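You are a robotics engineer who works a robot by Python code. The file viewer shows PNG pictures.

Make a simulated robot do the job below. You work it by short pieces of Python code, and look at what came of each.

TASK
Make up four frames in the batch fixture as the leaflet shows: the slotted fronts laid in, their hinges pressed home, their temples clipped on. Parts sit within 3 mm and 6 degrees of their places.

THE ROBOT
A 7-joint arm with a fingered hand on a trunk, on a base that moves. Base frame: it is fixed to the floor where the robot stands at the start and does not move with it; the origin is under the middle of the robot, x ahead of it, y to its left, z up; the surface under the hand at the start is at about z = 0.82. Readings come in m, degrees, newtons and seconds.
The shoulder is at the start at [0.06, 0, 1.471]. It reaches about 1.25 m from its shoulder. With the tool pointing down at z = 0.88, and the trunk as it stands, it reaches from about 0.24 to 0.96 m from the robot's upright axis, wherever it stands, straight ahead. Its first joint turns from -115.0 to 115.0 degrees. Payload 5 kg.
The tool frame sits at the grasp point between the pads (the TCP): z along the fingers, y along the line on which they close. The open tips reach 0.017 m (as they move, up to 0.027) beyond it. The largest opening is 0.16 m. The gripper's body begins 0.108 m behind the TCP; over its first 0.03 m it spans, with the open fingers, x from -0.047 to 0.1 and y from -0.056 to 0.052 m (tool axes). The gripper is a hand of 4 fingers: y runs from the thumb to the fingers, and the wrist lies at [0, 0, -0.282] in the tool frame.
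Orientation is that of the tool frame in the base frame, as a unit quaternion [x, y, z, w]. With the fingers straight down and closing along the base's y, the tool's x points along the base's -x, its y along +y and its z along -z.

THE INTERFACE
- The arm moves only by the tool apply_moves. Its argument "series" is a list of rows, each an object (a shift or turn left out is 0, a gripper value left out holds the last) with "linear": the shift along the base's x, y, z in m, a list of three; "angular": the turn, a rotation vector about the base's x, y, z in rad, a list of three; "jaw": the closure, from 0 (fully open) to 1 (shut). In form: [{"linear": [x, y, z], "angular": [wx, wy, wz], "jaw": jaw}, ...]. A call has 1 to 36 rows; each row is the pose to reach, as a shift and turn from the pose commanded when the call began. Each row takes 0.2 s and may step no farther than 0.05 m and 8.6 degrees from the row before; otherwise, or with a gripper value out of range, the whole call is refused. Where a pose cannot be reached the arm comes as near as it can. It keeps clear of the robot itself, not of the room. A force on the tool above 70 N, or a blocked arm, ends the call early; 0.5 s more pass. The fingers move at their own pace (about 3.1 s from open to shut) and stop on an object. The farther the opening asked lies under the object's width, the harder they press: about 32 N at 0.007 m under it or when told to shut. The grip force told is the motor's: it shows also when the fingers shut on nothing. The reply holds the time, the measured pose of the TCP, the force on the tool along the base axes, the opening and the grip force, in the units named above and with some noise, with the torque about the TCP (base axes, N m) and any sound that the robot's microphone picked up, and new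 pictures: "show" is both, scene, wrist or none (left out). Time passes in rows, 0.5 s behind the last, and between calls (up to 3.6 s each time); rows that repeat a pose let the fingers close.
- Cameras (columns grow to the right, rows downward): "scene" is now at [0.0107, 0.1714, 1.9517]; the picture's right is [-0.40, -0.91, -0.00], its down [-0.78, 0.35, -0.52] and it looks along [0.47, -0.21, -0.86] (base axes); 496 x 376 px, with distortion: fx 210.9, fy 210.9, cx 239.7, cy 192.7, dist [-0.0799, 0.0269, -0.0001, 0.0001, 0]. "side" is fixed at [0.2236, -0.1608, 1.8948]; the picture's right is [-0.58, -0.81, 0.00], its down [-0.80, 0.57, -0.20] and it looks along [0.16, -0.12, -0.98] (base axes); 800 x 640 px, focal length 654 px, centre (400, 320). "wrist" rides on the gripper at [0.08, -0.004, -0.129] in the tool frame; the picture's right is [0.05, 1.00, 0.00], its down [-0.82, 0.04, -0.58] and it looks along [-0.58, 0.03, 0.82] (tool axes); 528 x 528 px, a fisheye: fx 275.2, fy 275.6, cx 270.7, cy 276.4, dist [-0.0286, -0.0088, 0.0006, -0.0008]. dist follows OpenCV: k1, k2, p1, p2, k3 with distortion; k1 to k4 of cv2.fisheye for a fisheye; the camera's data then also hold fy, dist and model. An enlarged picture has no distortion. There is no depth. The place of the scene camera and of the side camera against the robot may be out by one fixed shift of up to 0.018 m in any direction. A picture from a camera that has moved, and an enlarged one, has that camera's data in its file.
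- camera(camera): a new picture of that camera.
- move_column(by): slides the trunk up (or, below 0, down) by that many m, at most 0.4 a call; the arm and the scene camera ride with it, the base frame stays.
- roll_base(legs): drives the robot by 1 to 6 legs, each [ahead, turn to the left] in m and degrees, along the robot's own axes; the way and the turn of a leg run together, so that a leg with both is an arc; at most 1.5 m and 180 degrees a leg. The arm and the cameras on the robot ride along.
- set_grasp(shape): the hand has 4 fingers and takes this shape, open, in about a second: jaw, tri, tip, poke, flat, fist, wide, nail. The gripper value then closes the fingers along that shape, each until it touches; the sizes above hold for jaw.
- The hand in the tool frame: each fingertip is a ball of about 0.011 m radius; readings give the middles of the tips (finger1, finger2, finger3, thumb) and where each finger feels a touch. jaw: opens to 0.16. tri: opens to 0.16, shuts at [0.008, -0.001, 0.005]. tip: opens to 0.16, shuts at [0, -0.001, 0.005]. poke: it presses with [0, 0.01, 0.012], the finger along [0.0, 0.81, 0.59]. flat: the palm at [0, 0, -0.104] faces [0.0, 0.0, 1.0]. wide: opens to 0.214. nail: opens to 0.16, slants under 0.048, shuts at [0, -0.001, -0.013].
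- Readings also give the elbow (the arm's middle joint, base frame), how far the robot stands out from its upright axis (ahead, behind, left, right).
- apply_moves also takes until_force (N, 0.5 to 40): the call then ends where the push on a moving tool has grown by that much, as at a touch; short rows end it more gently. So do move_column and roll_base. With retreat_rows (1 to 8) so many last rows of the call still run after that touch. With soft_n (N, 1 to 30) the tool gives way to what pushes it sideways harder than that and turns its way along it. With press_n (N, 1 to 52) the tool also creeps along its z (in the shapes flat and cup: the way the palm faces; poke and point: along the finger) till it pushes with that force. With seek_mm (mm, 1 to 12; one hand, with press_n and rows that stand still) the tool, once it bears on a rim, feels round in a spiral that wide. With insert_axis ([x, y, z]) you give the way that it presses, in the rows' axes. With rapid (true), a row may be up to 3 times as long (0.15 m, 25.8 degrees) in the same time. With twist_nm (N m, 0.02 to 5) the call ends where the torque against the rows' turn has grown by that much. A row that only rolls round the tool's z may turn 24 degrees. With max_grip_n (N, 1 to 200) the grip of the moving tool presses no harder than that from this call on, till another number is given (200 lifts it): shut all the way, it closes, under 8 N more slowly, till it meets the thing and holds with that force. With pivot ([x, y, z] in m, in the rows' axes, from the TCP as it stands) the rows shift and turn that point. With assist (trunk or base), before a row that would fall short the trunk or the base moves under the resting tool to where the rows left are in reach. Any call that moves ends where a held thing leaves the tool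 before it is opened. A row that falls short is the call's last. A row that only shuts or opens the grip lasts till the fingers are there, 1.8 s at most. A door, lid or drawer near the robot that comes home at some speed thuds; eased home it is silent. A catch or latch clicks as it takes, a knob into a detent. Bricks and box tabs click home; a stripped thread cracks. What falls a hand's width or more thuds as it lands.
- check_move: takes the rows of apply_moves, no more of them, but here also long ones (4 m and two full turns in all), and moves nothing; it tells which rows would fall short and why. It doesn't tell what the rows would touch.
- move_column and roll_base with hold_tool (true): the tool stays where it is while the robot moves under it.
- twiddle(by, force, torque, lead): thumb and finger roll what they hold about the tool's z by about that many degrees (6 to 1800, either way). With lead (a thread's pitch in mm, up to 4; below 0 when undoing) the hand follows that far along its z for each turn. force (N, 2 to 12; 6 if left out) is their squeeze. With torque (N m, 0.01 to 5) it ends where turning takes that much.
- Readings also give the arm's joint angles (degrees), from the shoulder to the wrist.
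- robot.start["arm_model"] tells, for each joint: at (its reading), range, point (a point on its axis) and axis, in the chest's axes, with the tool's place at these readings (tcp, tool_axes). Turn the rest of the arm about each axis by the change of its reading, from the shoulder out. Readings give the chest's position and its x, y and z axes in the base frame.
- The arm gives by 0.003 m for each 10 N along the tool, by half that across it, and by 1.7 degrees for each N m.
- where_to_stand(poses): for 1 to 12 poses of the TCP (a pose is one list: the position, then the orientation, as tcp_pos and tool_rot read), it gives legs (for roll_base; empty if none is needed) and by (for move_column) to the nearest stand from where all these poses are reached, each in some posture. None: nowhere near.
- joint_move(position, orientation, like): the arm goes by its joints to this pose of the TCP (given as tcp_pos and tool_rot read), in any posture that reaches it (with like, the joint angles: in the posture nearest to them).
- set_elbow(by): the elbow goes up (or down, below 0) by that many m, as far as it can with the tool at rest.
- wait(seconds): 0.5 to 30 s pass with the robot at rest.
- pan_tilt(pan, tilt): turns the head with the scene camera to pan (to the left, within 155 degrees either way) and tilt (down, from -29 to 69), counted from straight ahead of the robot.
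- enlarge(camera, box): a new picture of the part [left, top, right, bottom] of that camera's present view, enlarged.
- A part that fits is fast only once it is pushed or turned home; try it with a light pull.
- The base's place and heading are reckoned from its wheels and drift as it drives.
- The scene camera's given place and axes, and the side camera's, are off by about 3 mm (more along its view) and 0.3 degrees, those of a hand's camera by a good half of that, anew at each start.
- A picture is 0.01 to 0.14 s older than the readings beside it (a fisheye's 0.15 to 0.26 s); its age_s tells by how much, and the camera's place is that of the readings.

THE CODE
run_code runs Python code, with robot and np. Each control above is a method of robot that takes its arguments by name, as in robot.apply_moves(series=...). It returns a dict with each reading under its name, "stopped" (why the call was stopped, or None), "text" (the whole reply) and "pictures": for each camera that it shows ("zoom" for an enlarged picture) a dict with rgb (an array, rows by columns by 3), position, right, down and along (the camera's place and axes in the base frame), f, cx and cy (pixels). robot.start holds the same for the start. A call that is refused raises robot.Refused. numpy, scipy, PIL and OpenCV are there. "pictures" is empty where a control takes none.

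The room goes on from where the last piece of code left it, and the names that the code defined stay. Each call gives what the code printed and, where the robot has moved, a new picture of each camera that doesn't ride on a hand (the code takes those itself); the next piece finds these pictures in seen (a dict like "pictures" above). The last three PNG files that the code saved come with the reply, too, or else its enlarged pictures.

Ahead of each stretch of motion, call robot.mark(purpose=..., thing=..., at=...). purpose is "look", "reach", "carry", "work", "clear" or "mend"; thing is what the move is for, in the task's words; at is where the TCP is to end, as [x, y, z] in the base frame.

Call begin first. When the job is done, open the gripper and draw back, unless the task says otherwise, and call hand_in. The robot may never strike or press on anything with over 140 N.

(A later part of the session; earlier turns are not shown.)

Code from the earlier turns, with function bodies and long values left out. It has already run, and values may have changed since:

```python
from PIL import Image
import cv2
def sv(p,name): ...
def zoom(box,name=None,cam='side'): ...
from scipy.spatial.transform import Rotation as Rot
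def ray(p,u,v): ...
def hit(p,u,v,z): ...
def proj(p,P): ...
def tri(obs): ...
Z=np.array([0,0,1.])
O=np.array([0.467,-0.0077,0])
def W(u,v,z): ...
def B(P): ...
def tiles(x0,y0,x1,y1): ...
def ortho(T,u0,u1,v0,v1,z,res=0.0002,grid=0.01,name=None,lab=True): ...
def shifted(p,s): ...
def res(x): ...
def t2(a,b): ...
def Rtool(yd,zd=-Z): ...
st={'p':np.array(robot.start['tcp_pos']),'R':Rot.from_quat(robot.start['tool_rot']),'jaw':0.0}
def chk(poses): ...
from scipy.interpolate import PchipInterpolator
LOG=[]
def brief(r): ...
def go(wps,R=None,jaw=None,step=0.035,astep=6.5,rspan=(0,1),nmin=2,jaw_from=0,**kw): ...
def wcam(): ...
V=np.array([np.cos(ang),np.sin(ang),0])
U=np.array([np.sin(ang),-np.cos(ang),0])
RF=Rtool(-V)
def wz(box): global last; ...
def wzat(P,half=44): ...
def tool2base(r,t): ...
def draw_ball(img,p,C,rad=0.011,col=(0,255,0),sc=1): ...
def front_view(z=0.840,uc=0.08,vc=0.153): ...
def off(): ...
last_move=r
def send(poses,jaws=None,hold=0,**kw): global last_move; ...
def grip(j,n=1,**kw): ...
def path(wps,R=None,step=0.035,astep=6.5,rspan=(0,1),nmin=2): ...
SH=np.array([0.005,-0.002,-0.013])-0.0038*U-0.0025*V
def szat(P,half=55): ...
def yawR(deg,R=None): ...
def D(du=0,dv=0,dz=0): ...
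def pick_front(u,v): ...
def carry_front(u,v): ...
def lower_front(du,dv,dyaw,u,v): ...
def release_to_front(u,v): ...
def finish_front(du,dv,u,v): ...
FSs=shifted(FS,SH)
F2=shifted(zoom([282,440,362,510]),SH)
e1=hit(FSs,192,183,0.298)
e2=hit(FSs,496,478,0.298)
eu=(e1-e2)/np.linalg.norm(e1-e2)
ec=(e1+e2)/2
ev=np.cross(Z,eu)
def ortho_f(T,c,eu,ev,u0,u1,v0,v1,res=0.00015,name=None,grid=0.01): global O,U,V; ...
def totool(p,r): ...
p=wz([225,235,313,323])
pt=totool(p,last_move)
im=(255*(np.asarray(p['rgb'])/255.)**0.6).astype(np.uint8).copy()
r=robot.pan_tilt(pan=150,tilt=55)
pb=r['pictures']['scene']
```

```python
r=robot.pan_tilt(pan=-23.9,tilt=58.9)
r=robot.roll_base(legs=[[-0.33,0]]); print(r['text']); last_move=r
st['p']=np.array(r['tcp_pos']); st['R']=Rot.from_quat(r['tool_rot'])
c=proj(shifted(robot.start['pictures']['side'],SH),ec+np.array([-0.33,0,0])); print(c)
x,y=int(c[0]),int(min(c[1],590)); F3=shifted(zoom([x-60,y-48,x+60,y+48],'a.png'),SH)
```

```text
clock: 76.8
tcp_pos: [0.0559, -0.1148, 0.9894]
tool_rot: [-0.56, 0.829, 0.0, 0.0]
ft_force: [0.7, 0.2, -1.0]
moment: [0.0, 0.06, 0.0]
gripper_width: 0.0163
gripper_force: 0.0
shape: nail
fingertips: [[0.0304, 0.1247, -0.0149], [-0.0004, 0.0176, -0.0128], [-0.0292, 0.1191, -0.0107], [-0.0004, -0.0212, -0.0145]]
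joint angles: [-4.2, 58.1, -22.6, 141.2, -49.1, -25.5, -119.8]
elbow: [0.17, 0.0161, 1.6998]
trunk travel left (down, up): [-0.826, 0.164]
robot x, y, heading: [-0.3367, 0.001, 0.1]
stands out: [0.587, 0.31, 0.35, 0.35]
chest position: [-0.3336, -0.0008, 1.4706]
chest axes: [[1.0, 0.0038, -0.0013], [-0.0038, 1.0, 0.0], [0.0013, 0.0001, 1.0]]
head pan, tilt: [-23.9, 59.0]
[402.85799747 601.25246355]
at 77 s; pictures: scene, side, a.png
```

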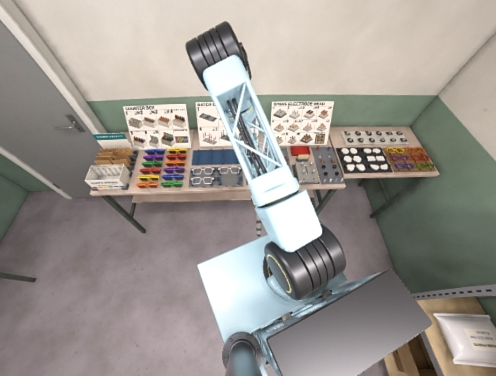

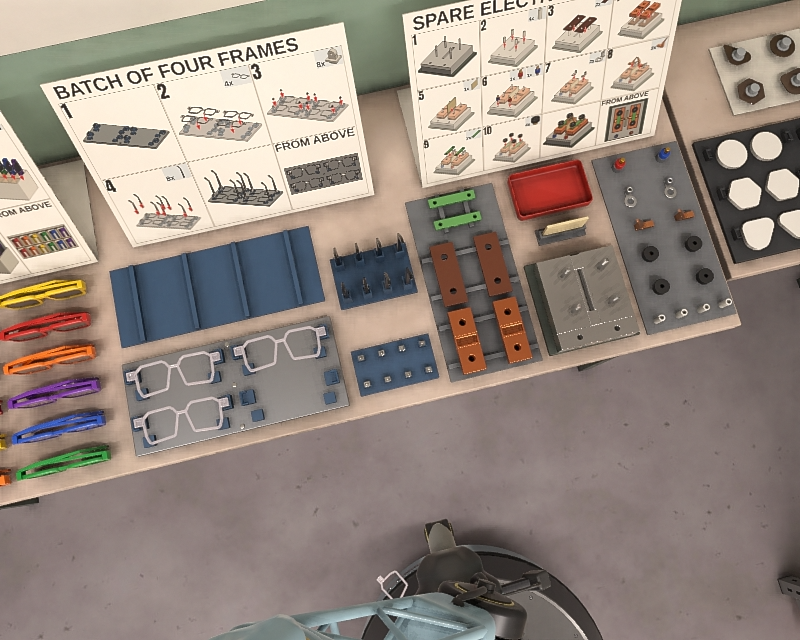

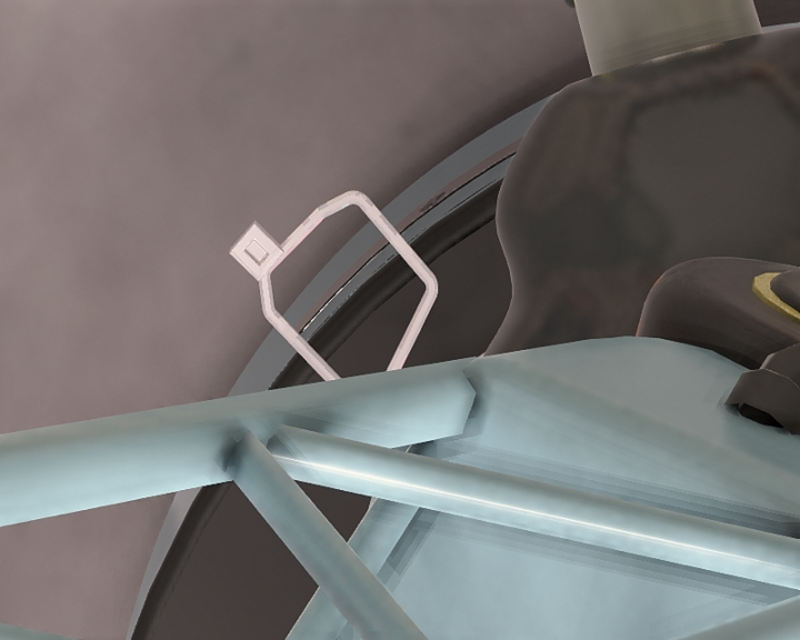

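```python
ec2=ec+np.array([-0.3364,0,0]); G=ec2+eu*0.040-ev*0.0115; RG=Rtool(-ev)
robot.mark(purpose='mend',thing='front that fell on the base',at=[float(G[0]),float(G[1]),0.30])
def sync(r):
    global last_move
    last_move=r; st['p']=np.array(r['tcp_pos']); st['R']=Rot.from_quat(r['tool_rot'])
r=robot.set_grasp(shape='tip'); st['jaw']=0
r=robot.move_column(by=-0.32); sync(r); print(r['text'])
def turnpath(wps,Rend,turn_deg,n):
    """path with a long turn about the vertical (turn_deg, ccw positive)"""
    P=np.array([st['p']]+[np.array(w) for w in wps]); d=np.r_[0,np.cumsum(np.linalg.norm(np.diff(P,axis=0),axis=1))]
    f=PchipInterpolator(d,P); t=np.arange(1,n+1)/n; s=0.6*t+0.4*(3*t**2-2*t**3)
    Rm=Rot.from_rotvec([0,0,np.radians(turn_deg)])*st['R']; rest=(Rend*Rm.inv()).as_rotvec()
    return [(f(a*d[-1]),Rot.from_rotvec(rest*a)*Rot.from_rotvec([0,0,np.radians(turn_deg)*a])*st['R']) for a in s]
yaw_now=np.degrees(np.arctan2(*st['R'].apply([0,1,0])[[1,0]])); yaw_g=np.degrees(np.arctan2(-ev[1],-ev[0])); print(yaw_now,yaw_g)
pp=turnpath([np.array([0.04,-0.02,0.55]),np.array([G[0],G[1],0.37])],RG,yaw_g-yaw_now,35)
print(chk(pp))
```

```text
clock: 82.2
tcp_pos: [0.0557, -0.1162, 0.6712]
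tool_rot: [-0.56, 0.829, 0.0, 0.0]
ft_force: [0.3, -0.3, -0.4]
moment: [0.01, -0.02, -0.01]
gripper_width: 0.1592
gripper_force: 0.0
shape: tip
fingertips: [[0.0304, 0.1247, -0.0149], [-0.0003, 0.0901, 0.006], [-0.0295, 0.1245, -0.0154], [0.0003, -0.0934, 0.0043]]
joint angles: [-4.2, 57.9, -22.6, 141.2, -49.4, -25.4, -119.6]
elbow: [0.1668, 0.0174, 1.383]
trunk travel left (down, up): [-0.506, 0.484]
robot x, y, heading: [-0.3364, 0.001, 0.1]
stands out: [0.585, 0.31, 0.35, 0.35]
chest position: [-0.3346, -0.001, 1.1501]
chest axes: [[1.0, 0.0037, -0.0001], [-0.0037, 1.0, -0.0001], [0.0001, 0.0001, 1.0]]
head pan, tilt: [-23.9, 59.0]
158.07904911848757 -78.10993471839825
would fall short: row 26, 27, 28, 29, 30, 31, 32, 33, 34, 35 (row 26: the arm would meet the robot's body; short by 0.003 m and 78.0 degrees; another posture of the arm reaches the last pose; with assist the robot looks for a place from which the rows are in reach)
fingertips at the last pose, as now bent (base frame): [[0.048, -0.093, 0.384], [0.011, -0.065, 0.363], [-0.011, -0.105, 0.384], [-0.026, 0.114, 0.365]]
at 82 s; pictures: scene, side
```

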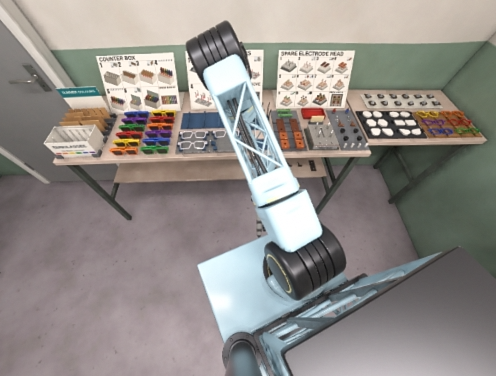

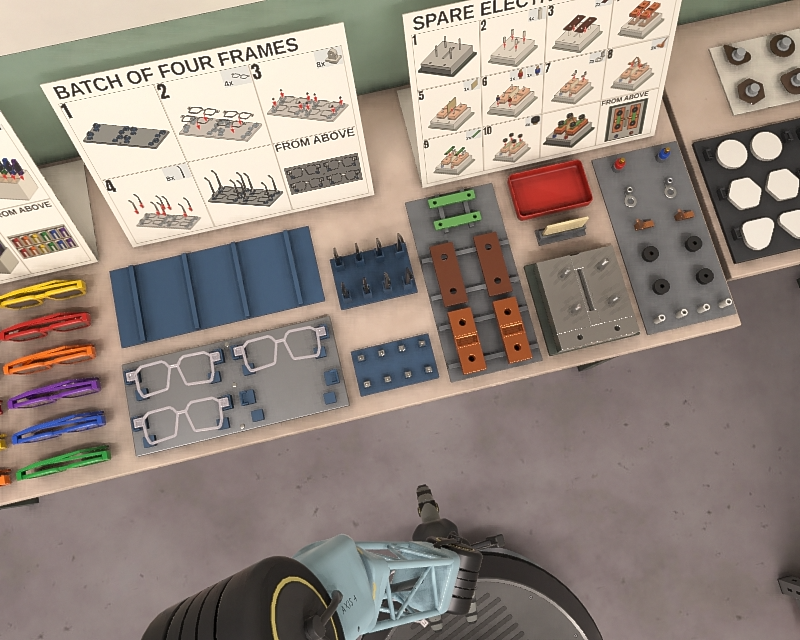

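```python
def mkrows(poses):
    rows=[]; prev=np.zeros(3)
    for p,R in poses:
        rv=(R*st['R'].inv()).as_rotvec(); a=np.linalg.norm(rv)
        if a>1e-6:
            alt=rv*(a-2*np.pi)/a
            if np.linalg.norm(alt-prev)<np.linalg.norm(rv-prev): rv=alt
        prev=rv; rows.append({'linear':[float(x) for x in p-st['p']],'angular':[float(x) for x in rv]})
    return rows
print(robot.check_move(series=mkrows(pp))['text'])
print(robot.check_move(series=mkrows(pp[::5]+[pp[-1]]+[(np.array([G[0],G[1],z]),RG) for z in (0.33,0.31,0.30,0.295)]))['text'])
print(robot.check_move(series=mkrows(pp[:24]))['text'])
```

```text
every row is in reach
fingertips at the last pose, as now bent (base frame): [[0.048, -0.093, 0.384], [0.011, -0.065, 0.363], [-0.011, -0.105, 0.384], [-0.026, 0.114, 0.365]]
every row is in reach
fingertips at the last pose, as now bent (base frame): [[0.048, -0.093, 0.309], [0.011, -0.065, 0.288], [-0.011, -0.105, 0.309], [-0.026, 0.114, 0.29]]
every row is in reach
fingertips at the last pose, as now bent (base frame): [[0.15, 0.014, 0.481], [0.11, -0.009, 0.46], [0.137, -0.045, 0.481], [-0.07, 0.027, 0.462]]
at 82 s; pictures: scene, side
```

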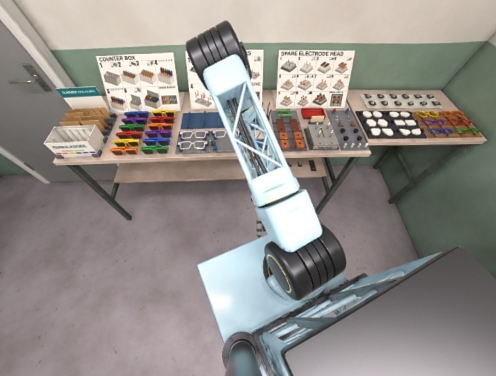

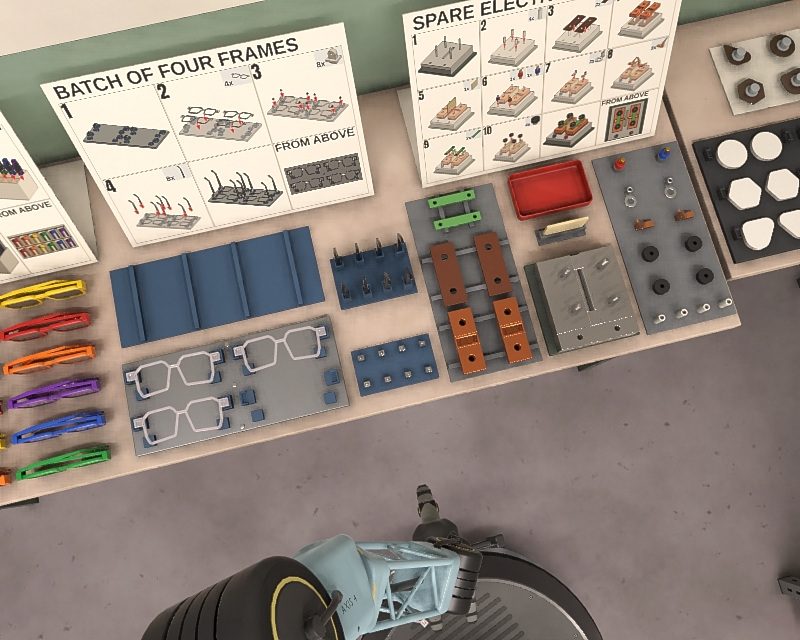

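```python
def _send(poses,jaws=None,quiet=False,resync=False,**kw):
    global last
    rows=mkrows(poses)
    for i,row in enumerate(rows):
        if jaws is not None and jaws[i] is not None: row['jaw']=float(jaws[i]); st['jaw']=float(jaws[i])
    r=robot.apply_moves(series=rows,**kw); last=r; LOG.append(r['text'])
    if r['stopped'] or resync:
        st['p']=np.array(r['tcp_pos']); st['R']=poses[-1][1] if (poses[-1][1]*Rot.from_quat(r['tool_rot']).inv()).magnitude()<0.02 else Rot.from_quat(r['tool_rot'])
    else: st['p'],st['R']=np.array(poses[-1][0]),poses[-1][1]
    if not quiet: print(brief(r))
    return r
def brief(r):
    s='t=%.1f uvz=%s F=%s w=%.4f gf=%.1f'%(r['clock'],(B(r['tcp_pos'])*1000).round(1),np.round([np.dot(r['ft_force'],U),np.dot(r['ft_force'],V),r['ft_force'][2]],1),r['gripper_width'],r['gripper_force'])
    known=('clock','tcp_pos','tool_rot','ft_force','moment','gripper_width','gripper_force','shape','fingertips','joint angles','elbow','trunk travel','robot x','stands out','chest','head pan','at ','joints allow')
    ex=[l for l in r['text'].split('\n') if not l.startswith(known)]
    return s+(' | '+' | '.join(ex) if ex else '')
pp=turnpath([np.array([0.04,-0.02,0.55]),np.array([G[0],G[1],0.35])],RG,yaw_g-yaw_now,35)
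r=send(pp,[0.585]*35)
r=robot.wait(seconds=0.6); last_move=r; print(r['text'])
Tg=[wzat(ec2+eu*a+ev*b,50) for a in (0.07,0.02,-0.03,-0.07) for b in (0.005,-0.03)]
ortho_f(Tg,ec2,eu,ev,-0.085,0.095,-0.055,0.035,name='a.png'); sv(wcam(),'b.png')
```

```text
t=89.7 uvz=[ 148.1 -451.9  349.7] F=[-0.4 -0.1  0.9] w=0.0665 gf=0.1
clock: 90.3
tcp_pos: [-0.0077, 0.0229, 0.3499]
tool_rot: [0.995, 0.104, -0.002, -0.002]
ft_force: [-0.4, 0.1, -0.1]
mean force: [0.07, 0.13, 0.16]
moment: [-0.01, 0.01, 0.02]
gripper_width: 0.0665
gripper_force: 0.0
shape: tip
fingertips: [[0.031, 0.1225, -0.0132], [-0.0001, 0.043, 0.0064], [-0.0304, 0.1253, -0.0146], [-0.0006, -0.0464, 0.0041]]
joint angles: [35.2, 105.5, 21.2, 115.7, 29.0, -45.9, 16.2]
elbow: [0.1178, -0.2598, 0.9787]
trunk travel left (down, up): [-0.506, 0.484]
robot x, y, heading: [-0.3364, 0.001, 0.1]
stands out: [0.547, 0.31, 0.35, 0.351]
chest position: [-0.3347, -0.0011, 1.15]
chest axes: [[1.0, 0.0037, -0.0001], [-0.0037, 1.0, 0.0], [0.0001, 0.0, 1.0]]
head pan, tilt: [-23.9, 58.9]
at 90 s; pictures: scene, side, a.png, b.png
```

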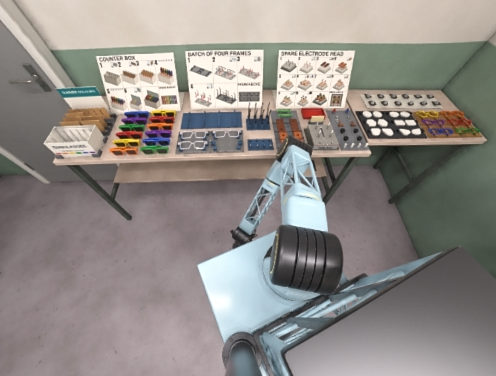

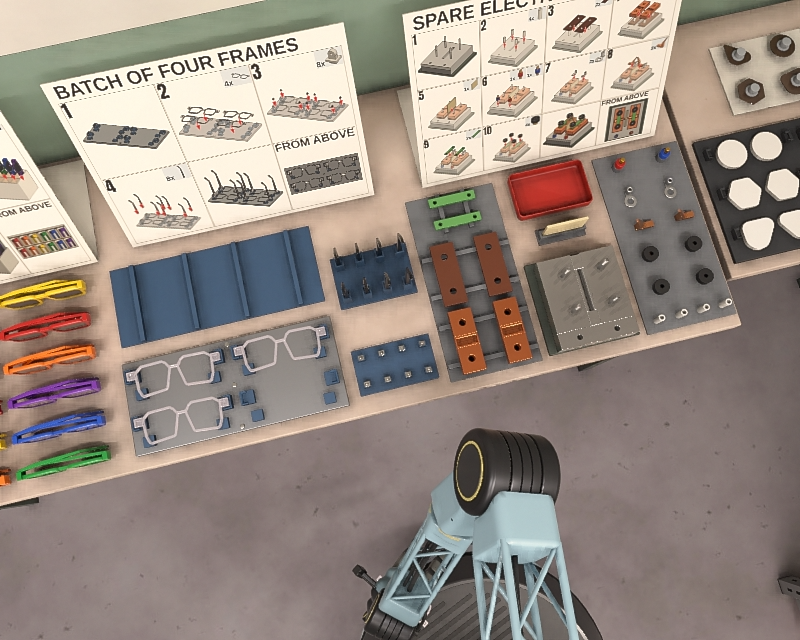

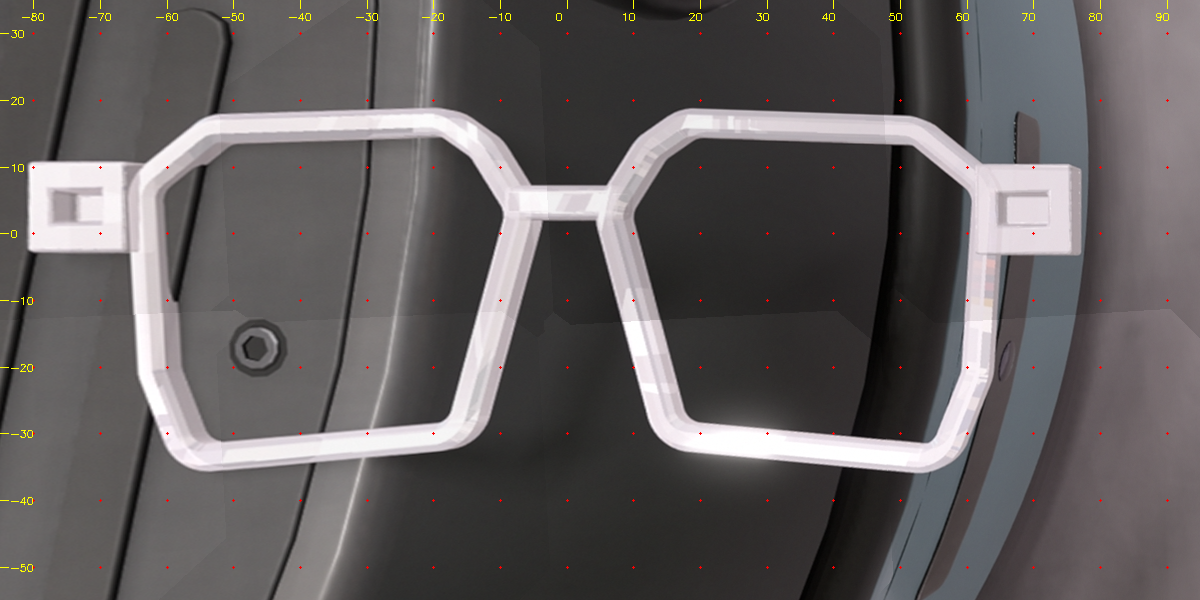

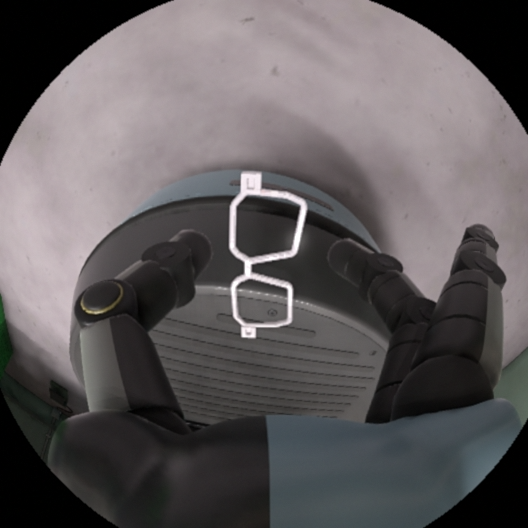

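```python
G=ec2+eu*0.0415-ev*0.0092; G[2]=0.3085
pp=path([np.array([G[0],G[1],0.33]),G],RG,step=0.008)
t=robot.check_move(series=mkrows(pp))['text']; print(t)
if t.startswith('every'):
    r=send(pp,until_force=3)
    if not r['stopped']:
        r=grip(1.0,2,max_grip_n=5); print(r['tcp_pos'],r['fingertips'])
    Tg=[wzat(ec2+eu*a+ev*b+Z*0.008,50) for a in (0.07,0.02,-0.03,-0.07) for b in (0.005,-0.03)]
    ortho_f(Tg,ec2+Z*0.008,eu,ev,-0.085,0.095,-0.055,0.035,name='a.png')
```

```text
every row is in reach
fingertips at the last pose, as now bent (base frame): [[0.049, -0.089, 0.32], [0.003, -0.017, 0.302], [-0.01, -0.103, 0.322], [-0.016, 0.072, 0.304]]
t=92.7 uvz=[ 145.6 -452.8  306.4] F=[ 0.4  1.4 -0.4] w=0.0665 gf=0.1
t=94.2 uvz=[ 145.7 -452.5  306.5] F=[0.8 0.1 0.8] w=0.0490 gf=5.1 | mean force: [0.1, -0.01, -0.12] | touch: [-, [-0.0008, 0.026, 0.0059], -, [-0.0002, -0.0278, 0.0047]]
[-0.0072, 0.0255, 0.3065] [[0.0305, 0.1133, -0.0046], [0.0002, 0.0331, 0.0059], [-0.0304, 0.1153, -0.0066], [0.0, -0.0383, 0.004]]
at 94 s; pictures: scene, side, a.png
```

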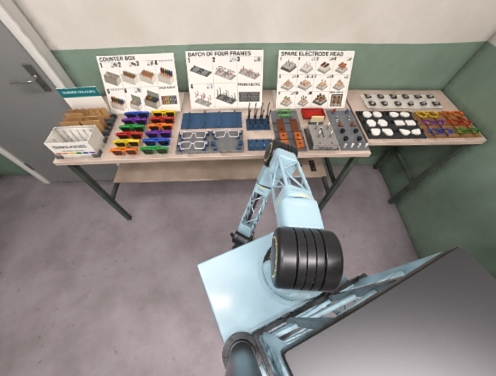

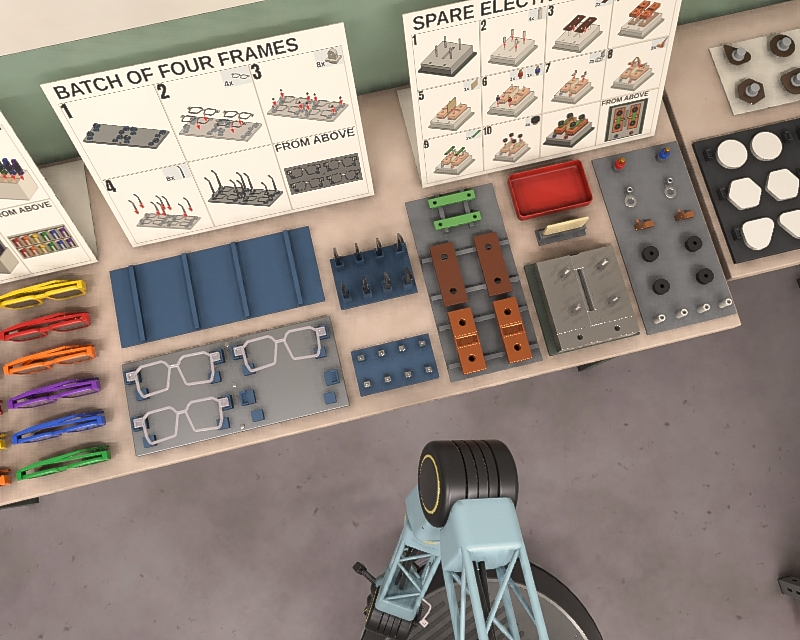

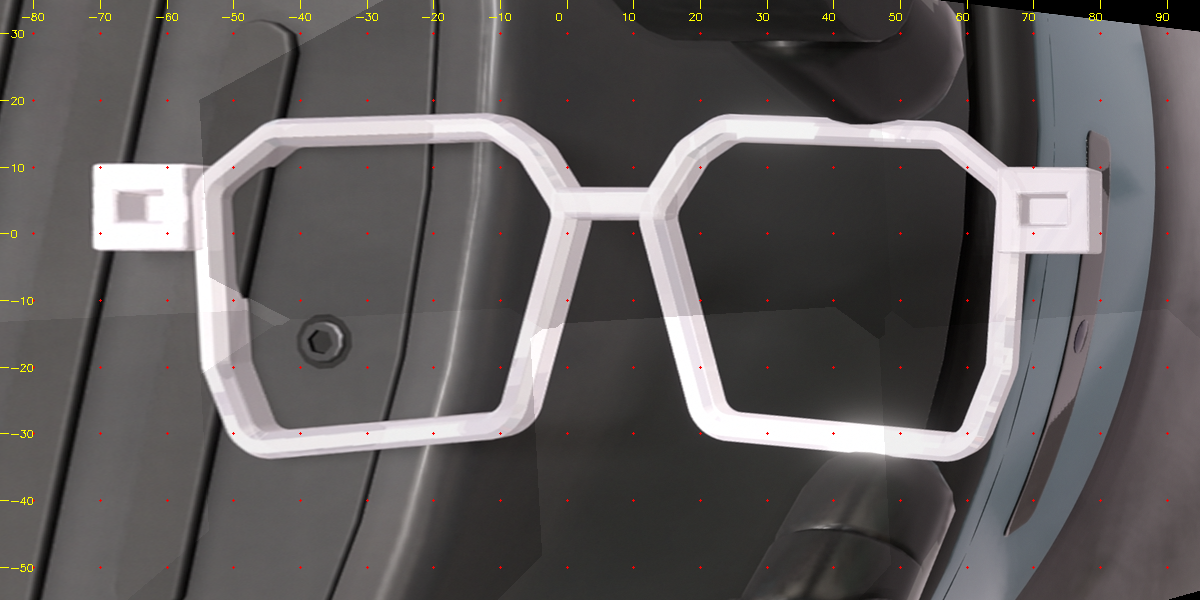

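```python
r=go([st['p']+Z*0.012],step=0.005,hold=3); print(r['tcp_pos'],r['fingertips'])
dz=r['tcp_pos'][2]-0.3065
Tg=[wzat(ec2+eu*a+ev*b+Z*(0.008+dz),50) for a in (0.07,0.02,-0.03,-0.07) for b in (0.005,-0.03)]
ortho_f(Tg,ec2+Z*(0.008+dz),eu,ev,-0.085,0.095,-0.055,0.035,name='a.png');
```

```text
t=95.8 uvz=[ 145.1 -451.8  319.6] F=[ 0.  -0.1  0. ] w=0.0490 gf=5.4 | mean force: [-0.08, 0.78, 0.11] | touch: [-, [0.0006, 0.0253, 0.0064], -, [0.0, -0.0267, 0.0036]]
[-0.0063, 0.0258, 0.3196] [[0.0302, 0.1112, -0.0035], [0.0002, 0.0331, 0.0059], [-0.0301, 0.1003, 0.0007], [0.0, -0.0383, 0.004]]
at 96 s; pictures: scene, side, a.png
```

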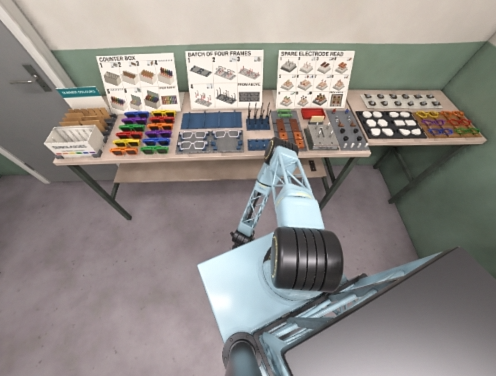

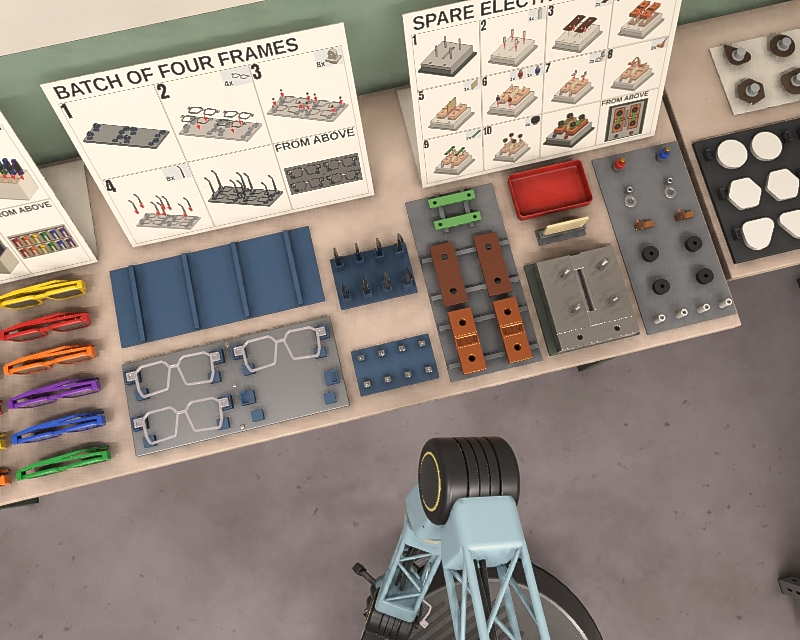

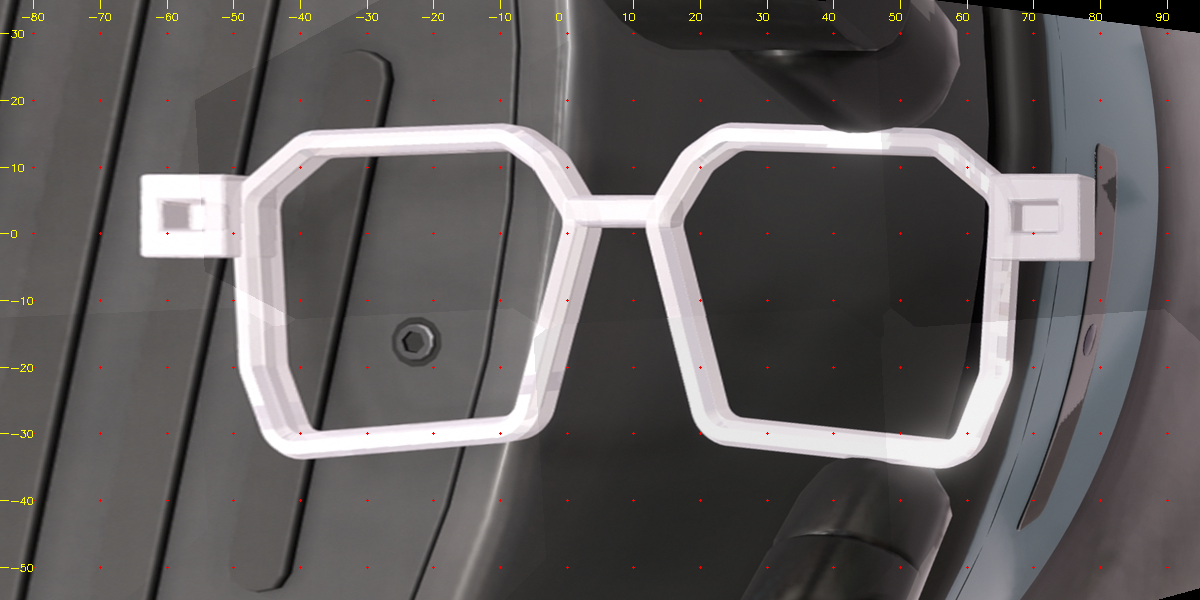

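```python
def endpos():
    r=last_move; c=tool2base(r,[-0.0405,0,0.0015]); e_u=Rot.from_quat(r['tool_rot']).apply([1,0,0]); e_u[2]=0; e_u/=np.linalg.norm(e_u); e_v=np.cross(Z,e_u)
    T=[wzat(c+e_u*a+e_v*b,50) for a in (0.07,0.02,-0.03,-0.07) for b in (0.015,-0.02)]
    return T,c,e_u,e_v
T,c,a,b=endpos(); i1=ortho_f(T,c,a,b,-0.085,0.095,-0.03,0.035)
r=grip(1.0,3,max_grip_n=10)
T,c,a,b=endpos(); i2=ortho_f(T,c,a,b,-0.085,0.095,-0.03,0.035)
r=robot.wait(seconds=1.0); last_move=r; print(brief(r))
T,c,a,b=endpos(); i3=ortho_f(T,c,a,b,-0.085,0.095,-0.03,0.035)
Image.fromarray(np.vstack([i1,i2,i3])).save('a.png')
```

```text
t=96.9 uvz=[ 145.1 -451.8  319.6] F=[-0.2 -0.2 -0.5] w=0.0479 gf=10.0 | mean force: [0.1, 0.23, -0.1] | touch: [-, [-0.0007, 0.0263, 0.0059], -, [0.0009, -0.0273, 0.0036]]
t=97.9 uvz=[ 145.1 -451.8  319.6] F=[-0.2  0.2  0.2] w=0.0479 gf=10.2 | mean force: [0.31, -0.25, -0.3] | touch: [-, [0.0002, 0.0257, 0.0064], -, [0.0009, -0.0264, 0.0044]]
at 98 s; pictures: scene, side, a.png
```

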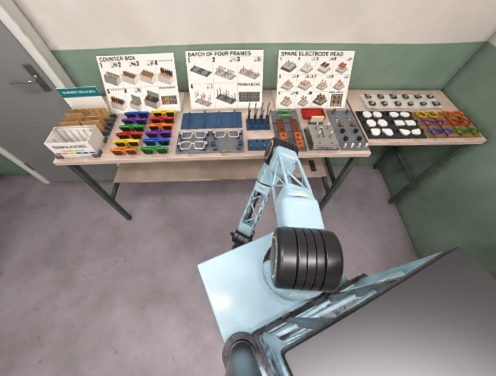

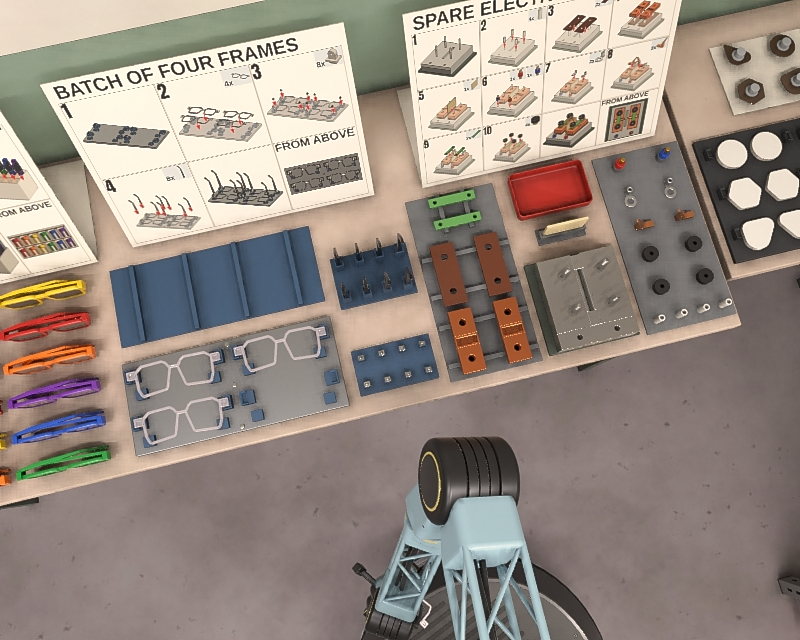

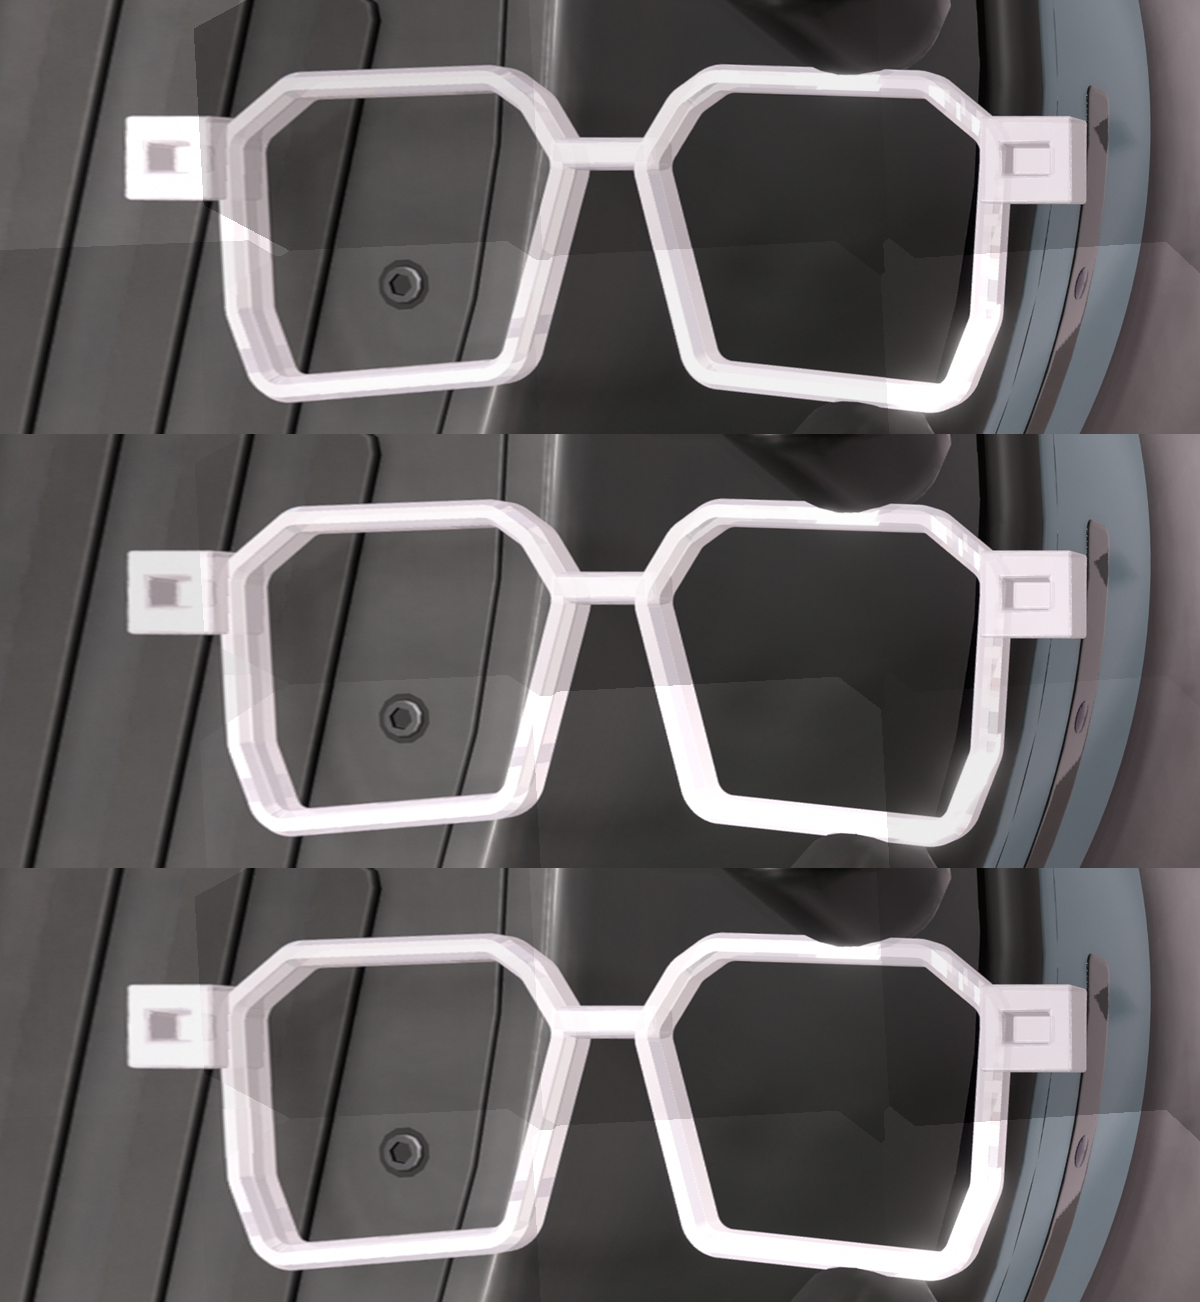

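```python
robot.mark(purpose='mend',thing='front, back to the tray for a new grip',at=list(W(0.085,0.165,0.845)))
p0=st['p']
pp=turnpath([p0+Z*0.05+np.array([0.01,0,0]),np.array([0.05,-0.02,0.55]),np.array([0.07,-0.06,0.66])],RF,yaw_now-yaw_g,35)
t=robot.check_move(series=mkrows(pp))['text']; print(t)
if t.startswith('every'):
    r=send(pp)
    if not r['stopped'] and r['gripper_width']>0.04:
        r=robot.move_column(by=0.32); sync(r); print(r['text'])
        sv(wcam(),'a.png')
```

```text
every row is in reach
fingertips at the last pose, as now bent (base frame): [[-0.029, -0.052, 0.654], [0.039, -0.047, 0.653], [-0.007, 0.004, 0.655], [0.104, -0.073, 0.655]]
t=105.3 uvz=[ 195.8 -349.3  658.9] F=[-0.8  0.   0.5] w=0.0479 gf=10.7 | touch: [-, [0.0005, 0.0261, 0.006], -, [0.0001, -0.027, 0.0044]]
clock: 109.8
tcp_pos: [0.0708, -0.0586, 0.9791]
tool_rot: [-0.559, 0.829, 0.0, 0.0]
ft_force: [-0.7, 0.2, 0.4]
moment: [0.02, 0.0, 0.0]
gripper_width: 0.0479
gripper_force: 9.7
shape: tip
fingertips: [[0.03, 0.0952, 0.0052], [0.0, 0.0335, 0.0063], [-0.03, 0.0955, 0.0042], [-0.0001, -0.037, 0.0036]]
touch: [-, [-0.0003, 0.0261, 0.0063], -, [0.0004, -0.0268, 0.0032]]
joint angles: [-28.4, 67.3, -35.8, 140.3, -58.7, -39.3, -93.1]
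elbow: [0.1524, 0.205, 1.6332]
trunk travel left (down, up): [-0.826, 0.164]
robot x, y, heading: [-0.3364, 0.001, 0.1]
stands out: [0.571, 0.31, 0.35, 0.35]
chest position: [-0.3346, -0.0005, 1.4708]
chest axes: [[1.0, 0.0036, 0.0], [-0.0036, 1.0, -0.0001], [0.0, 0.0001, 1.0]]
head pan, tilt: [-23.9, 58.9]
at 110 s; pictures: scene, side, a.png
```

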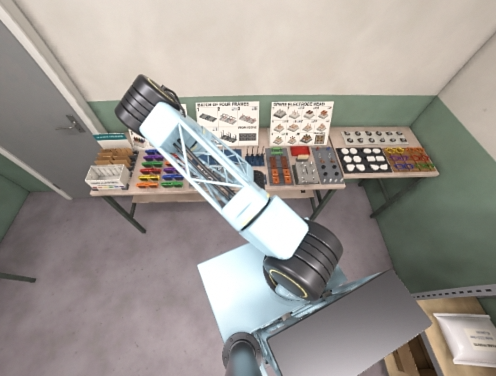

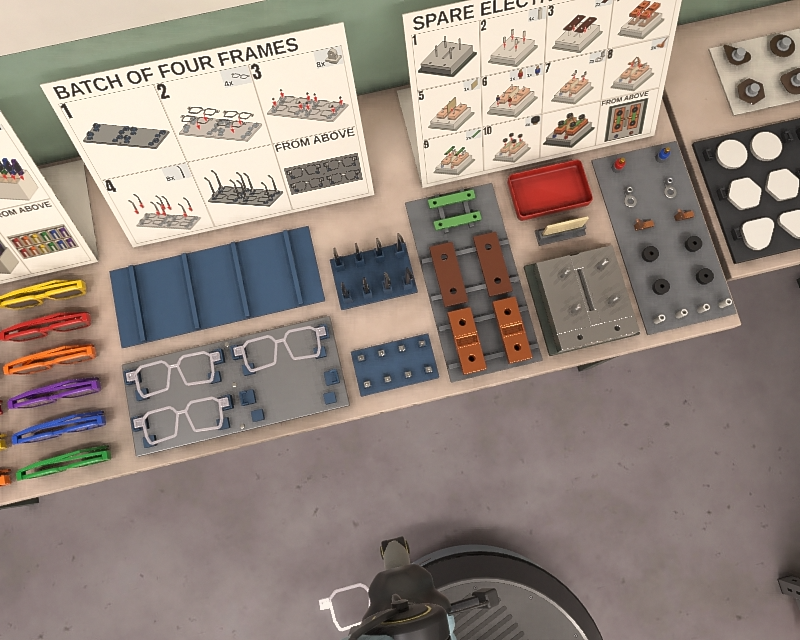

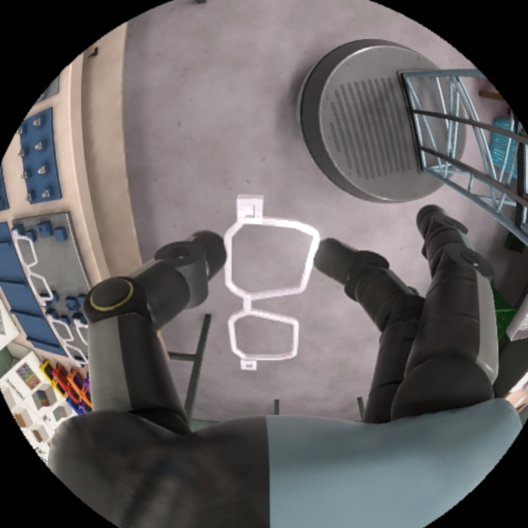

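```python
r=robot.roll_base(legs=[[0.335,0]]); sync(r); print(r['text'])
st['R']=RF if (RF*st['R'].inv()).magnitude()<0.01 else st['R']
if not r['stopped']:
    r=go([W(0.095,0.10,0.93),W(0.1035,0.16,0.895),W(0.1035,0.165,0.868)],RF,step=0.03,hold=3)
    T,c,a,b=endpos(); T+= [wzat(W(u,v,0.835),50) for u in (0.04,0.13) for v in (0.125,0.215)]
    ortho(T,-0.03,0.18,0.10,0.24,0.835,0.0002,name='b.png'); ortho(T,-0.03,0.18,0.10,0.24,c[2],0.0002,name='a.png'); print(B(T[0]['position']))
```

```text
clock: 112.3
tcp_pos: [0.4108, -0.0556, 0.9793]
tool_rot: [-0.561, 0.828, -0.001, 0.001]
ft_force: [0.2, -0.4, 0.5]
moment: [-0.01, -0.02, 0.0]
gripper_width: 0.0479
gripper_force: 9.6
shape: tip
fingertips: [[0.03, 0.0952, 0.0052], [0.0, 0.0335, 0.0063], [-0.03, 0.0955, 0.0042], [-0.0001, -0.037, 0.0036]]
touch: [-, [-0.0011, 0.0263, 0.0057], -, [0.0003, -0.0273, 0.0045]]
joint angles: [-28.6, 67.3, -36.0, 140.4, -58.2, -39.4, -93.4]
elbow: [0.4899, 0.2088, 1.6283]
trunk travel left (down, up): [-0.826, 0.164]
robot x, y, heading: [0.0048, -0.0004, 0.5]
stands out: [0.571, 0.31, 0.35, 0.35]
chest position: [0.0066, 0.0023, 1.4714]
chest axes: [[1.0, 0.0083, -0.0004], [-0.0083, 1.0, -0.0001], [0.0004, 0.0001, 1.0]]
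head pan, tilt: [-23.9, 59.0]
t=115.9 uvz=[103.4 164.5 867.8] F=[-0.2 -0.6  0.2] w=0.0479 gf=9.6 | mean force: [0.15, -0.22, 0.04] | touch: [-, [0.0, 0.0255, 0.0064], -, [-0.0003, -0.0266, 0.0043]]
[0.18328618 0.16949108 0.9957    ]
at 116 s; pictures: scene, side, b.png, a.png
```

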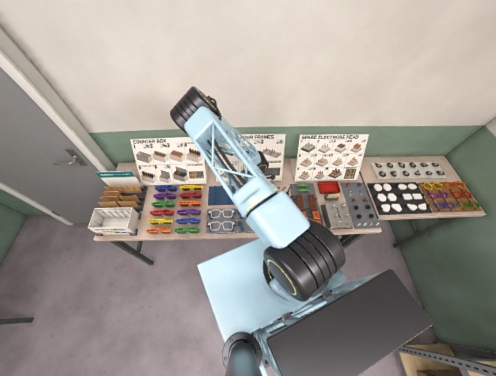

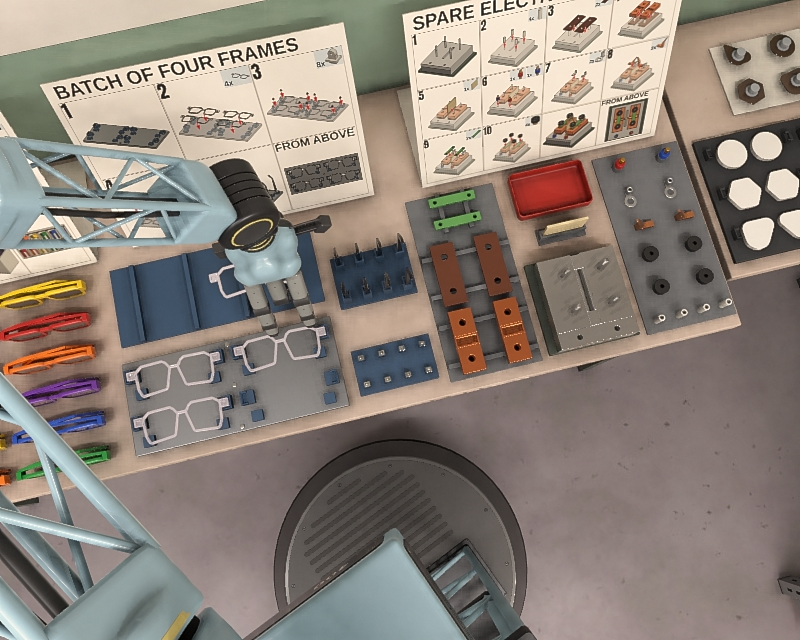

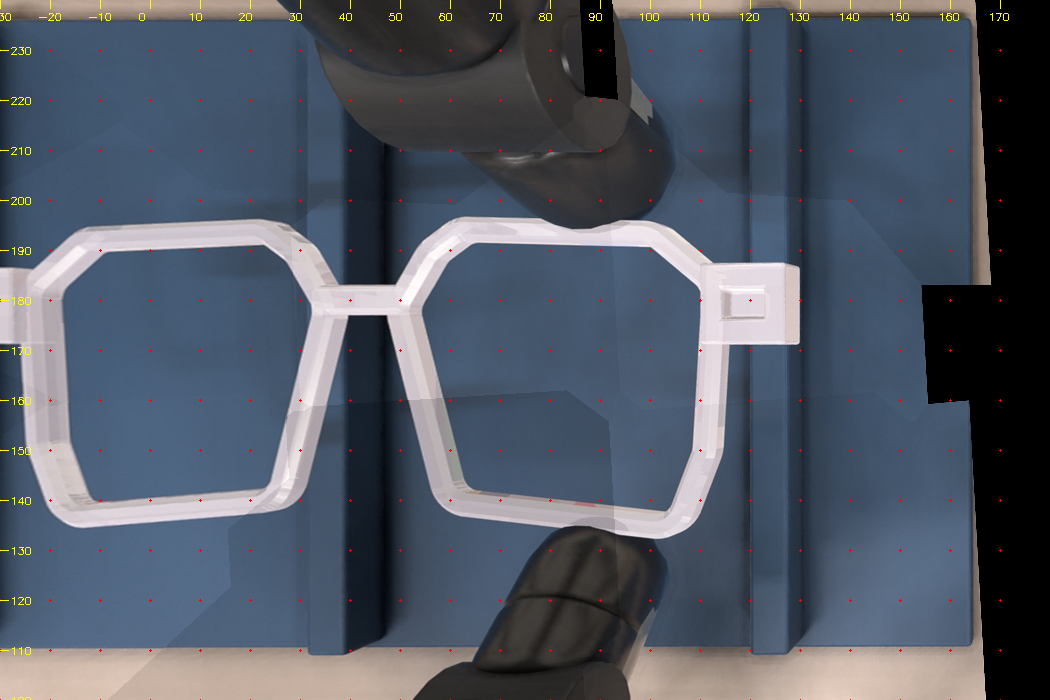

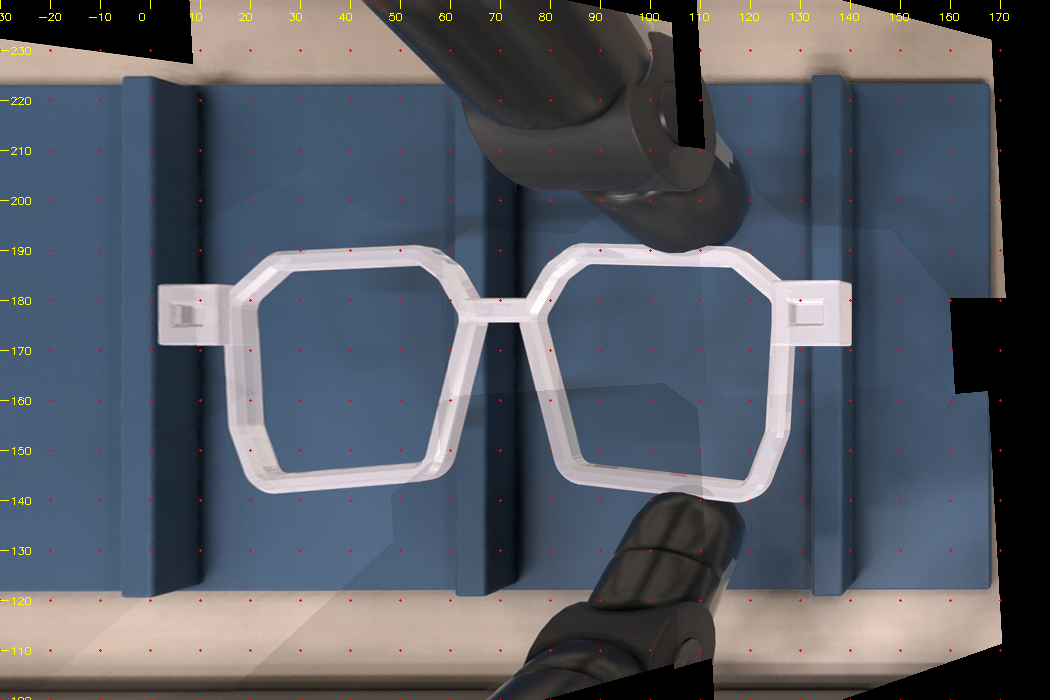

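```python
r=go([W(0.1030,0.186,0.864),W(0.1030,0.189,0.854)],RF,step=0.012)
p0=st['p']
r=send([(p0+D(dz=-z),RF) for z in (2,4,6,8,9.5,11,12,13)],until_force=3,hold=1); print(r['fingertips'])
T,c,a,b=endpos(); T+= [wzat(W(u,v,0.835),50) for u in (0.04,0.13) for v in (0.125,0.215)]
ortho(T,-0.03,0.18,0.14,0.24,0.8405,0.0002,name='a.png');
```

```text
t=117.3 uvz=[103.4 189.  853.1] F=[0.  0.8 0.5] w=0.0479 gf=10.4 | touch: [-, [0.0007, 0.0263, 0.0054], -, [-0.0006, -0.0269, 0.0039]]
t=119.8 uvz=[104.2 189.6 842.1] F=[ 0.1 -0.9  2.4] w=0.0482 gf=9.9 | touch: [-, [-0.0003, 0.027, 0.0065], -, [-0.0002, -0.0279, 0.0048]] | stopped in row 9: the force on the tool changed by as much as was asked; the commanded pose now lies on the row's line, as far along as the tool got
[[0.03, 0.0952, 0.0052], [0.0, 0.0335, 0.0063], [-0.03, 0.0955, 0.0042], [-0.0001, -0.037, 0.0036]]
at 120 s; pictures: scene, side, a.png
```

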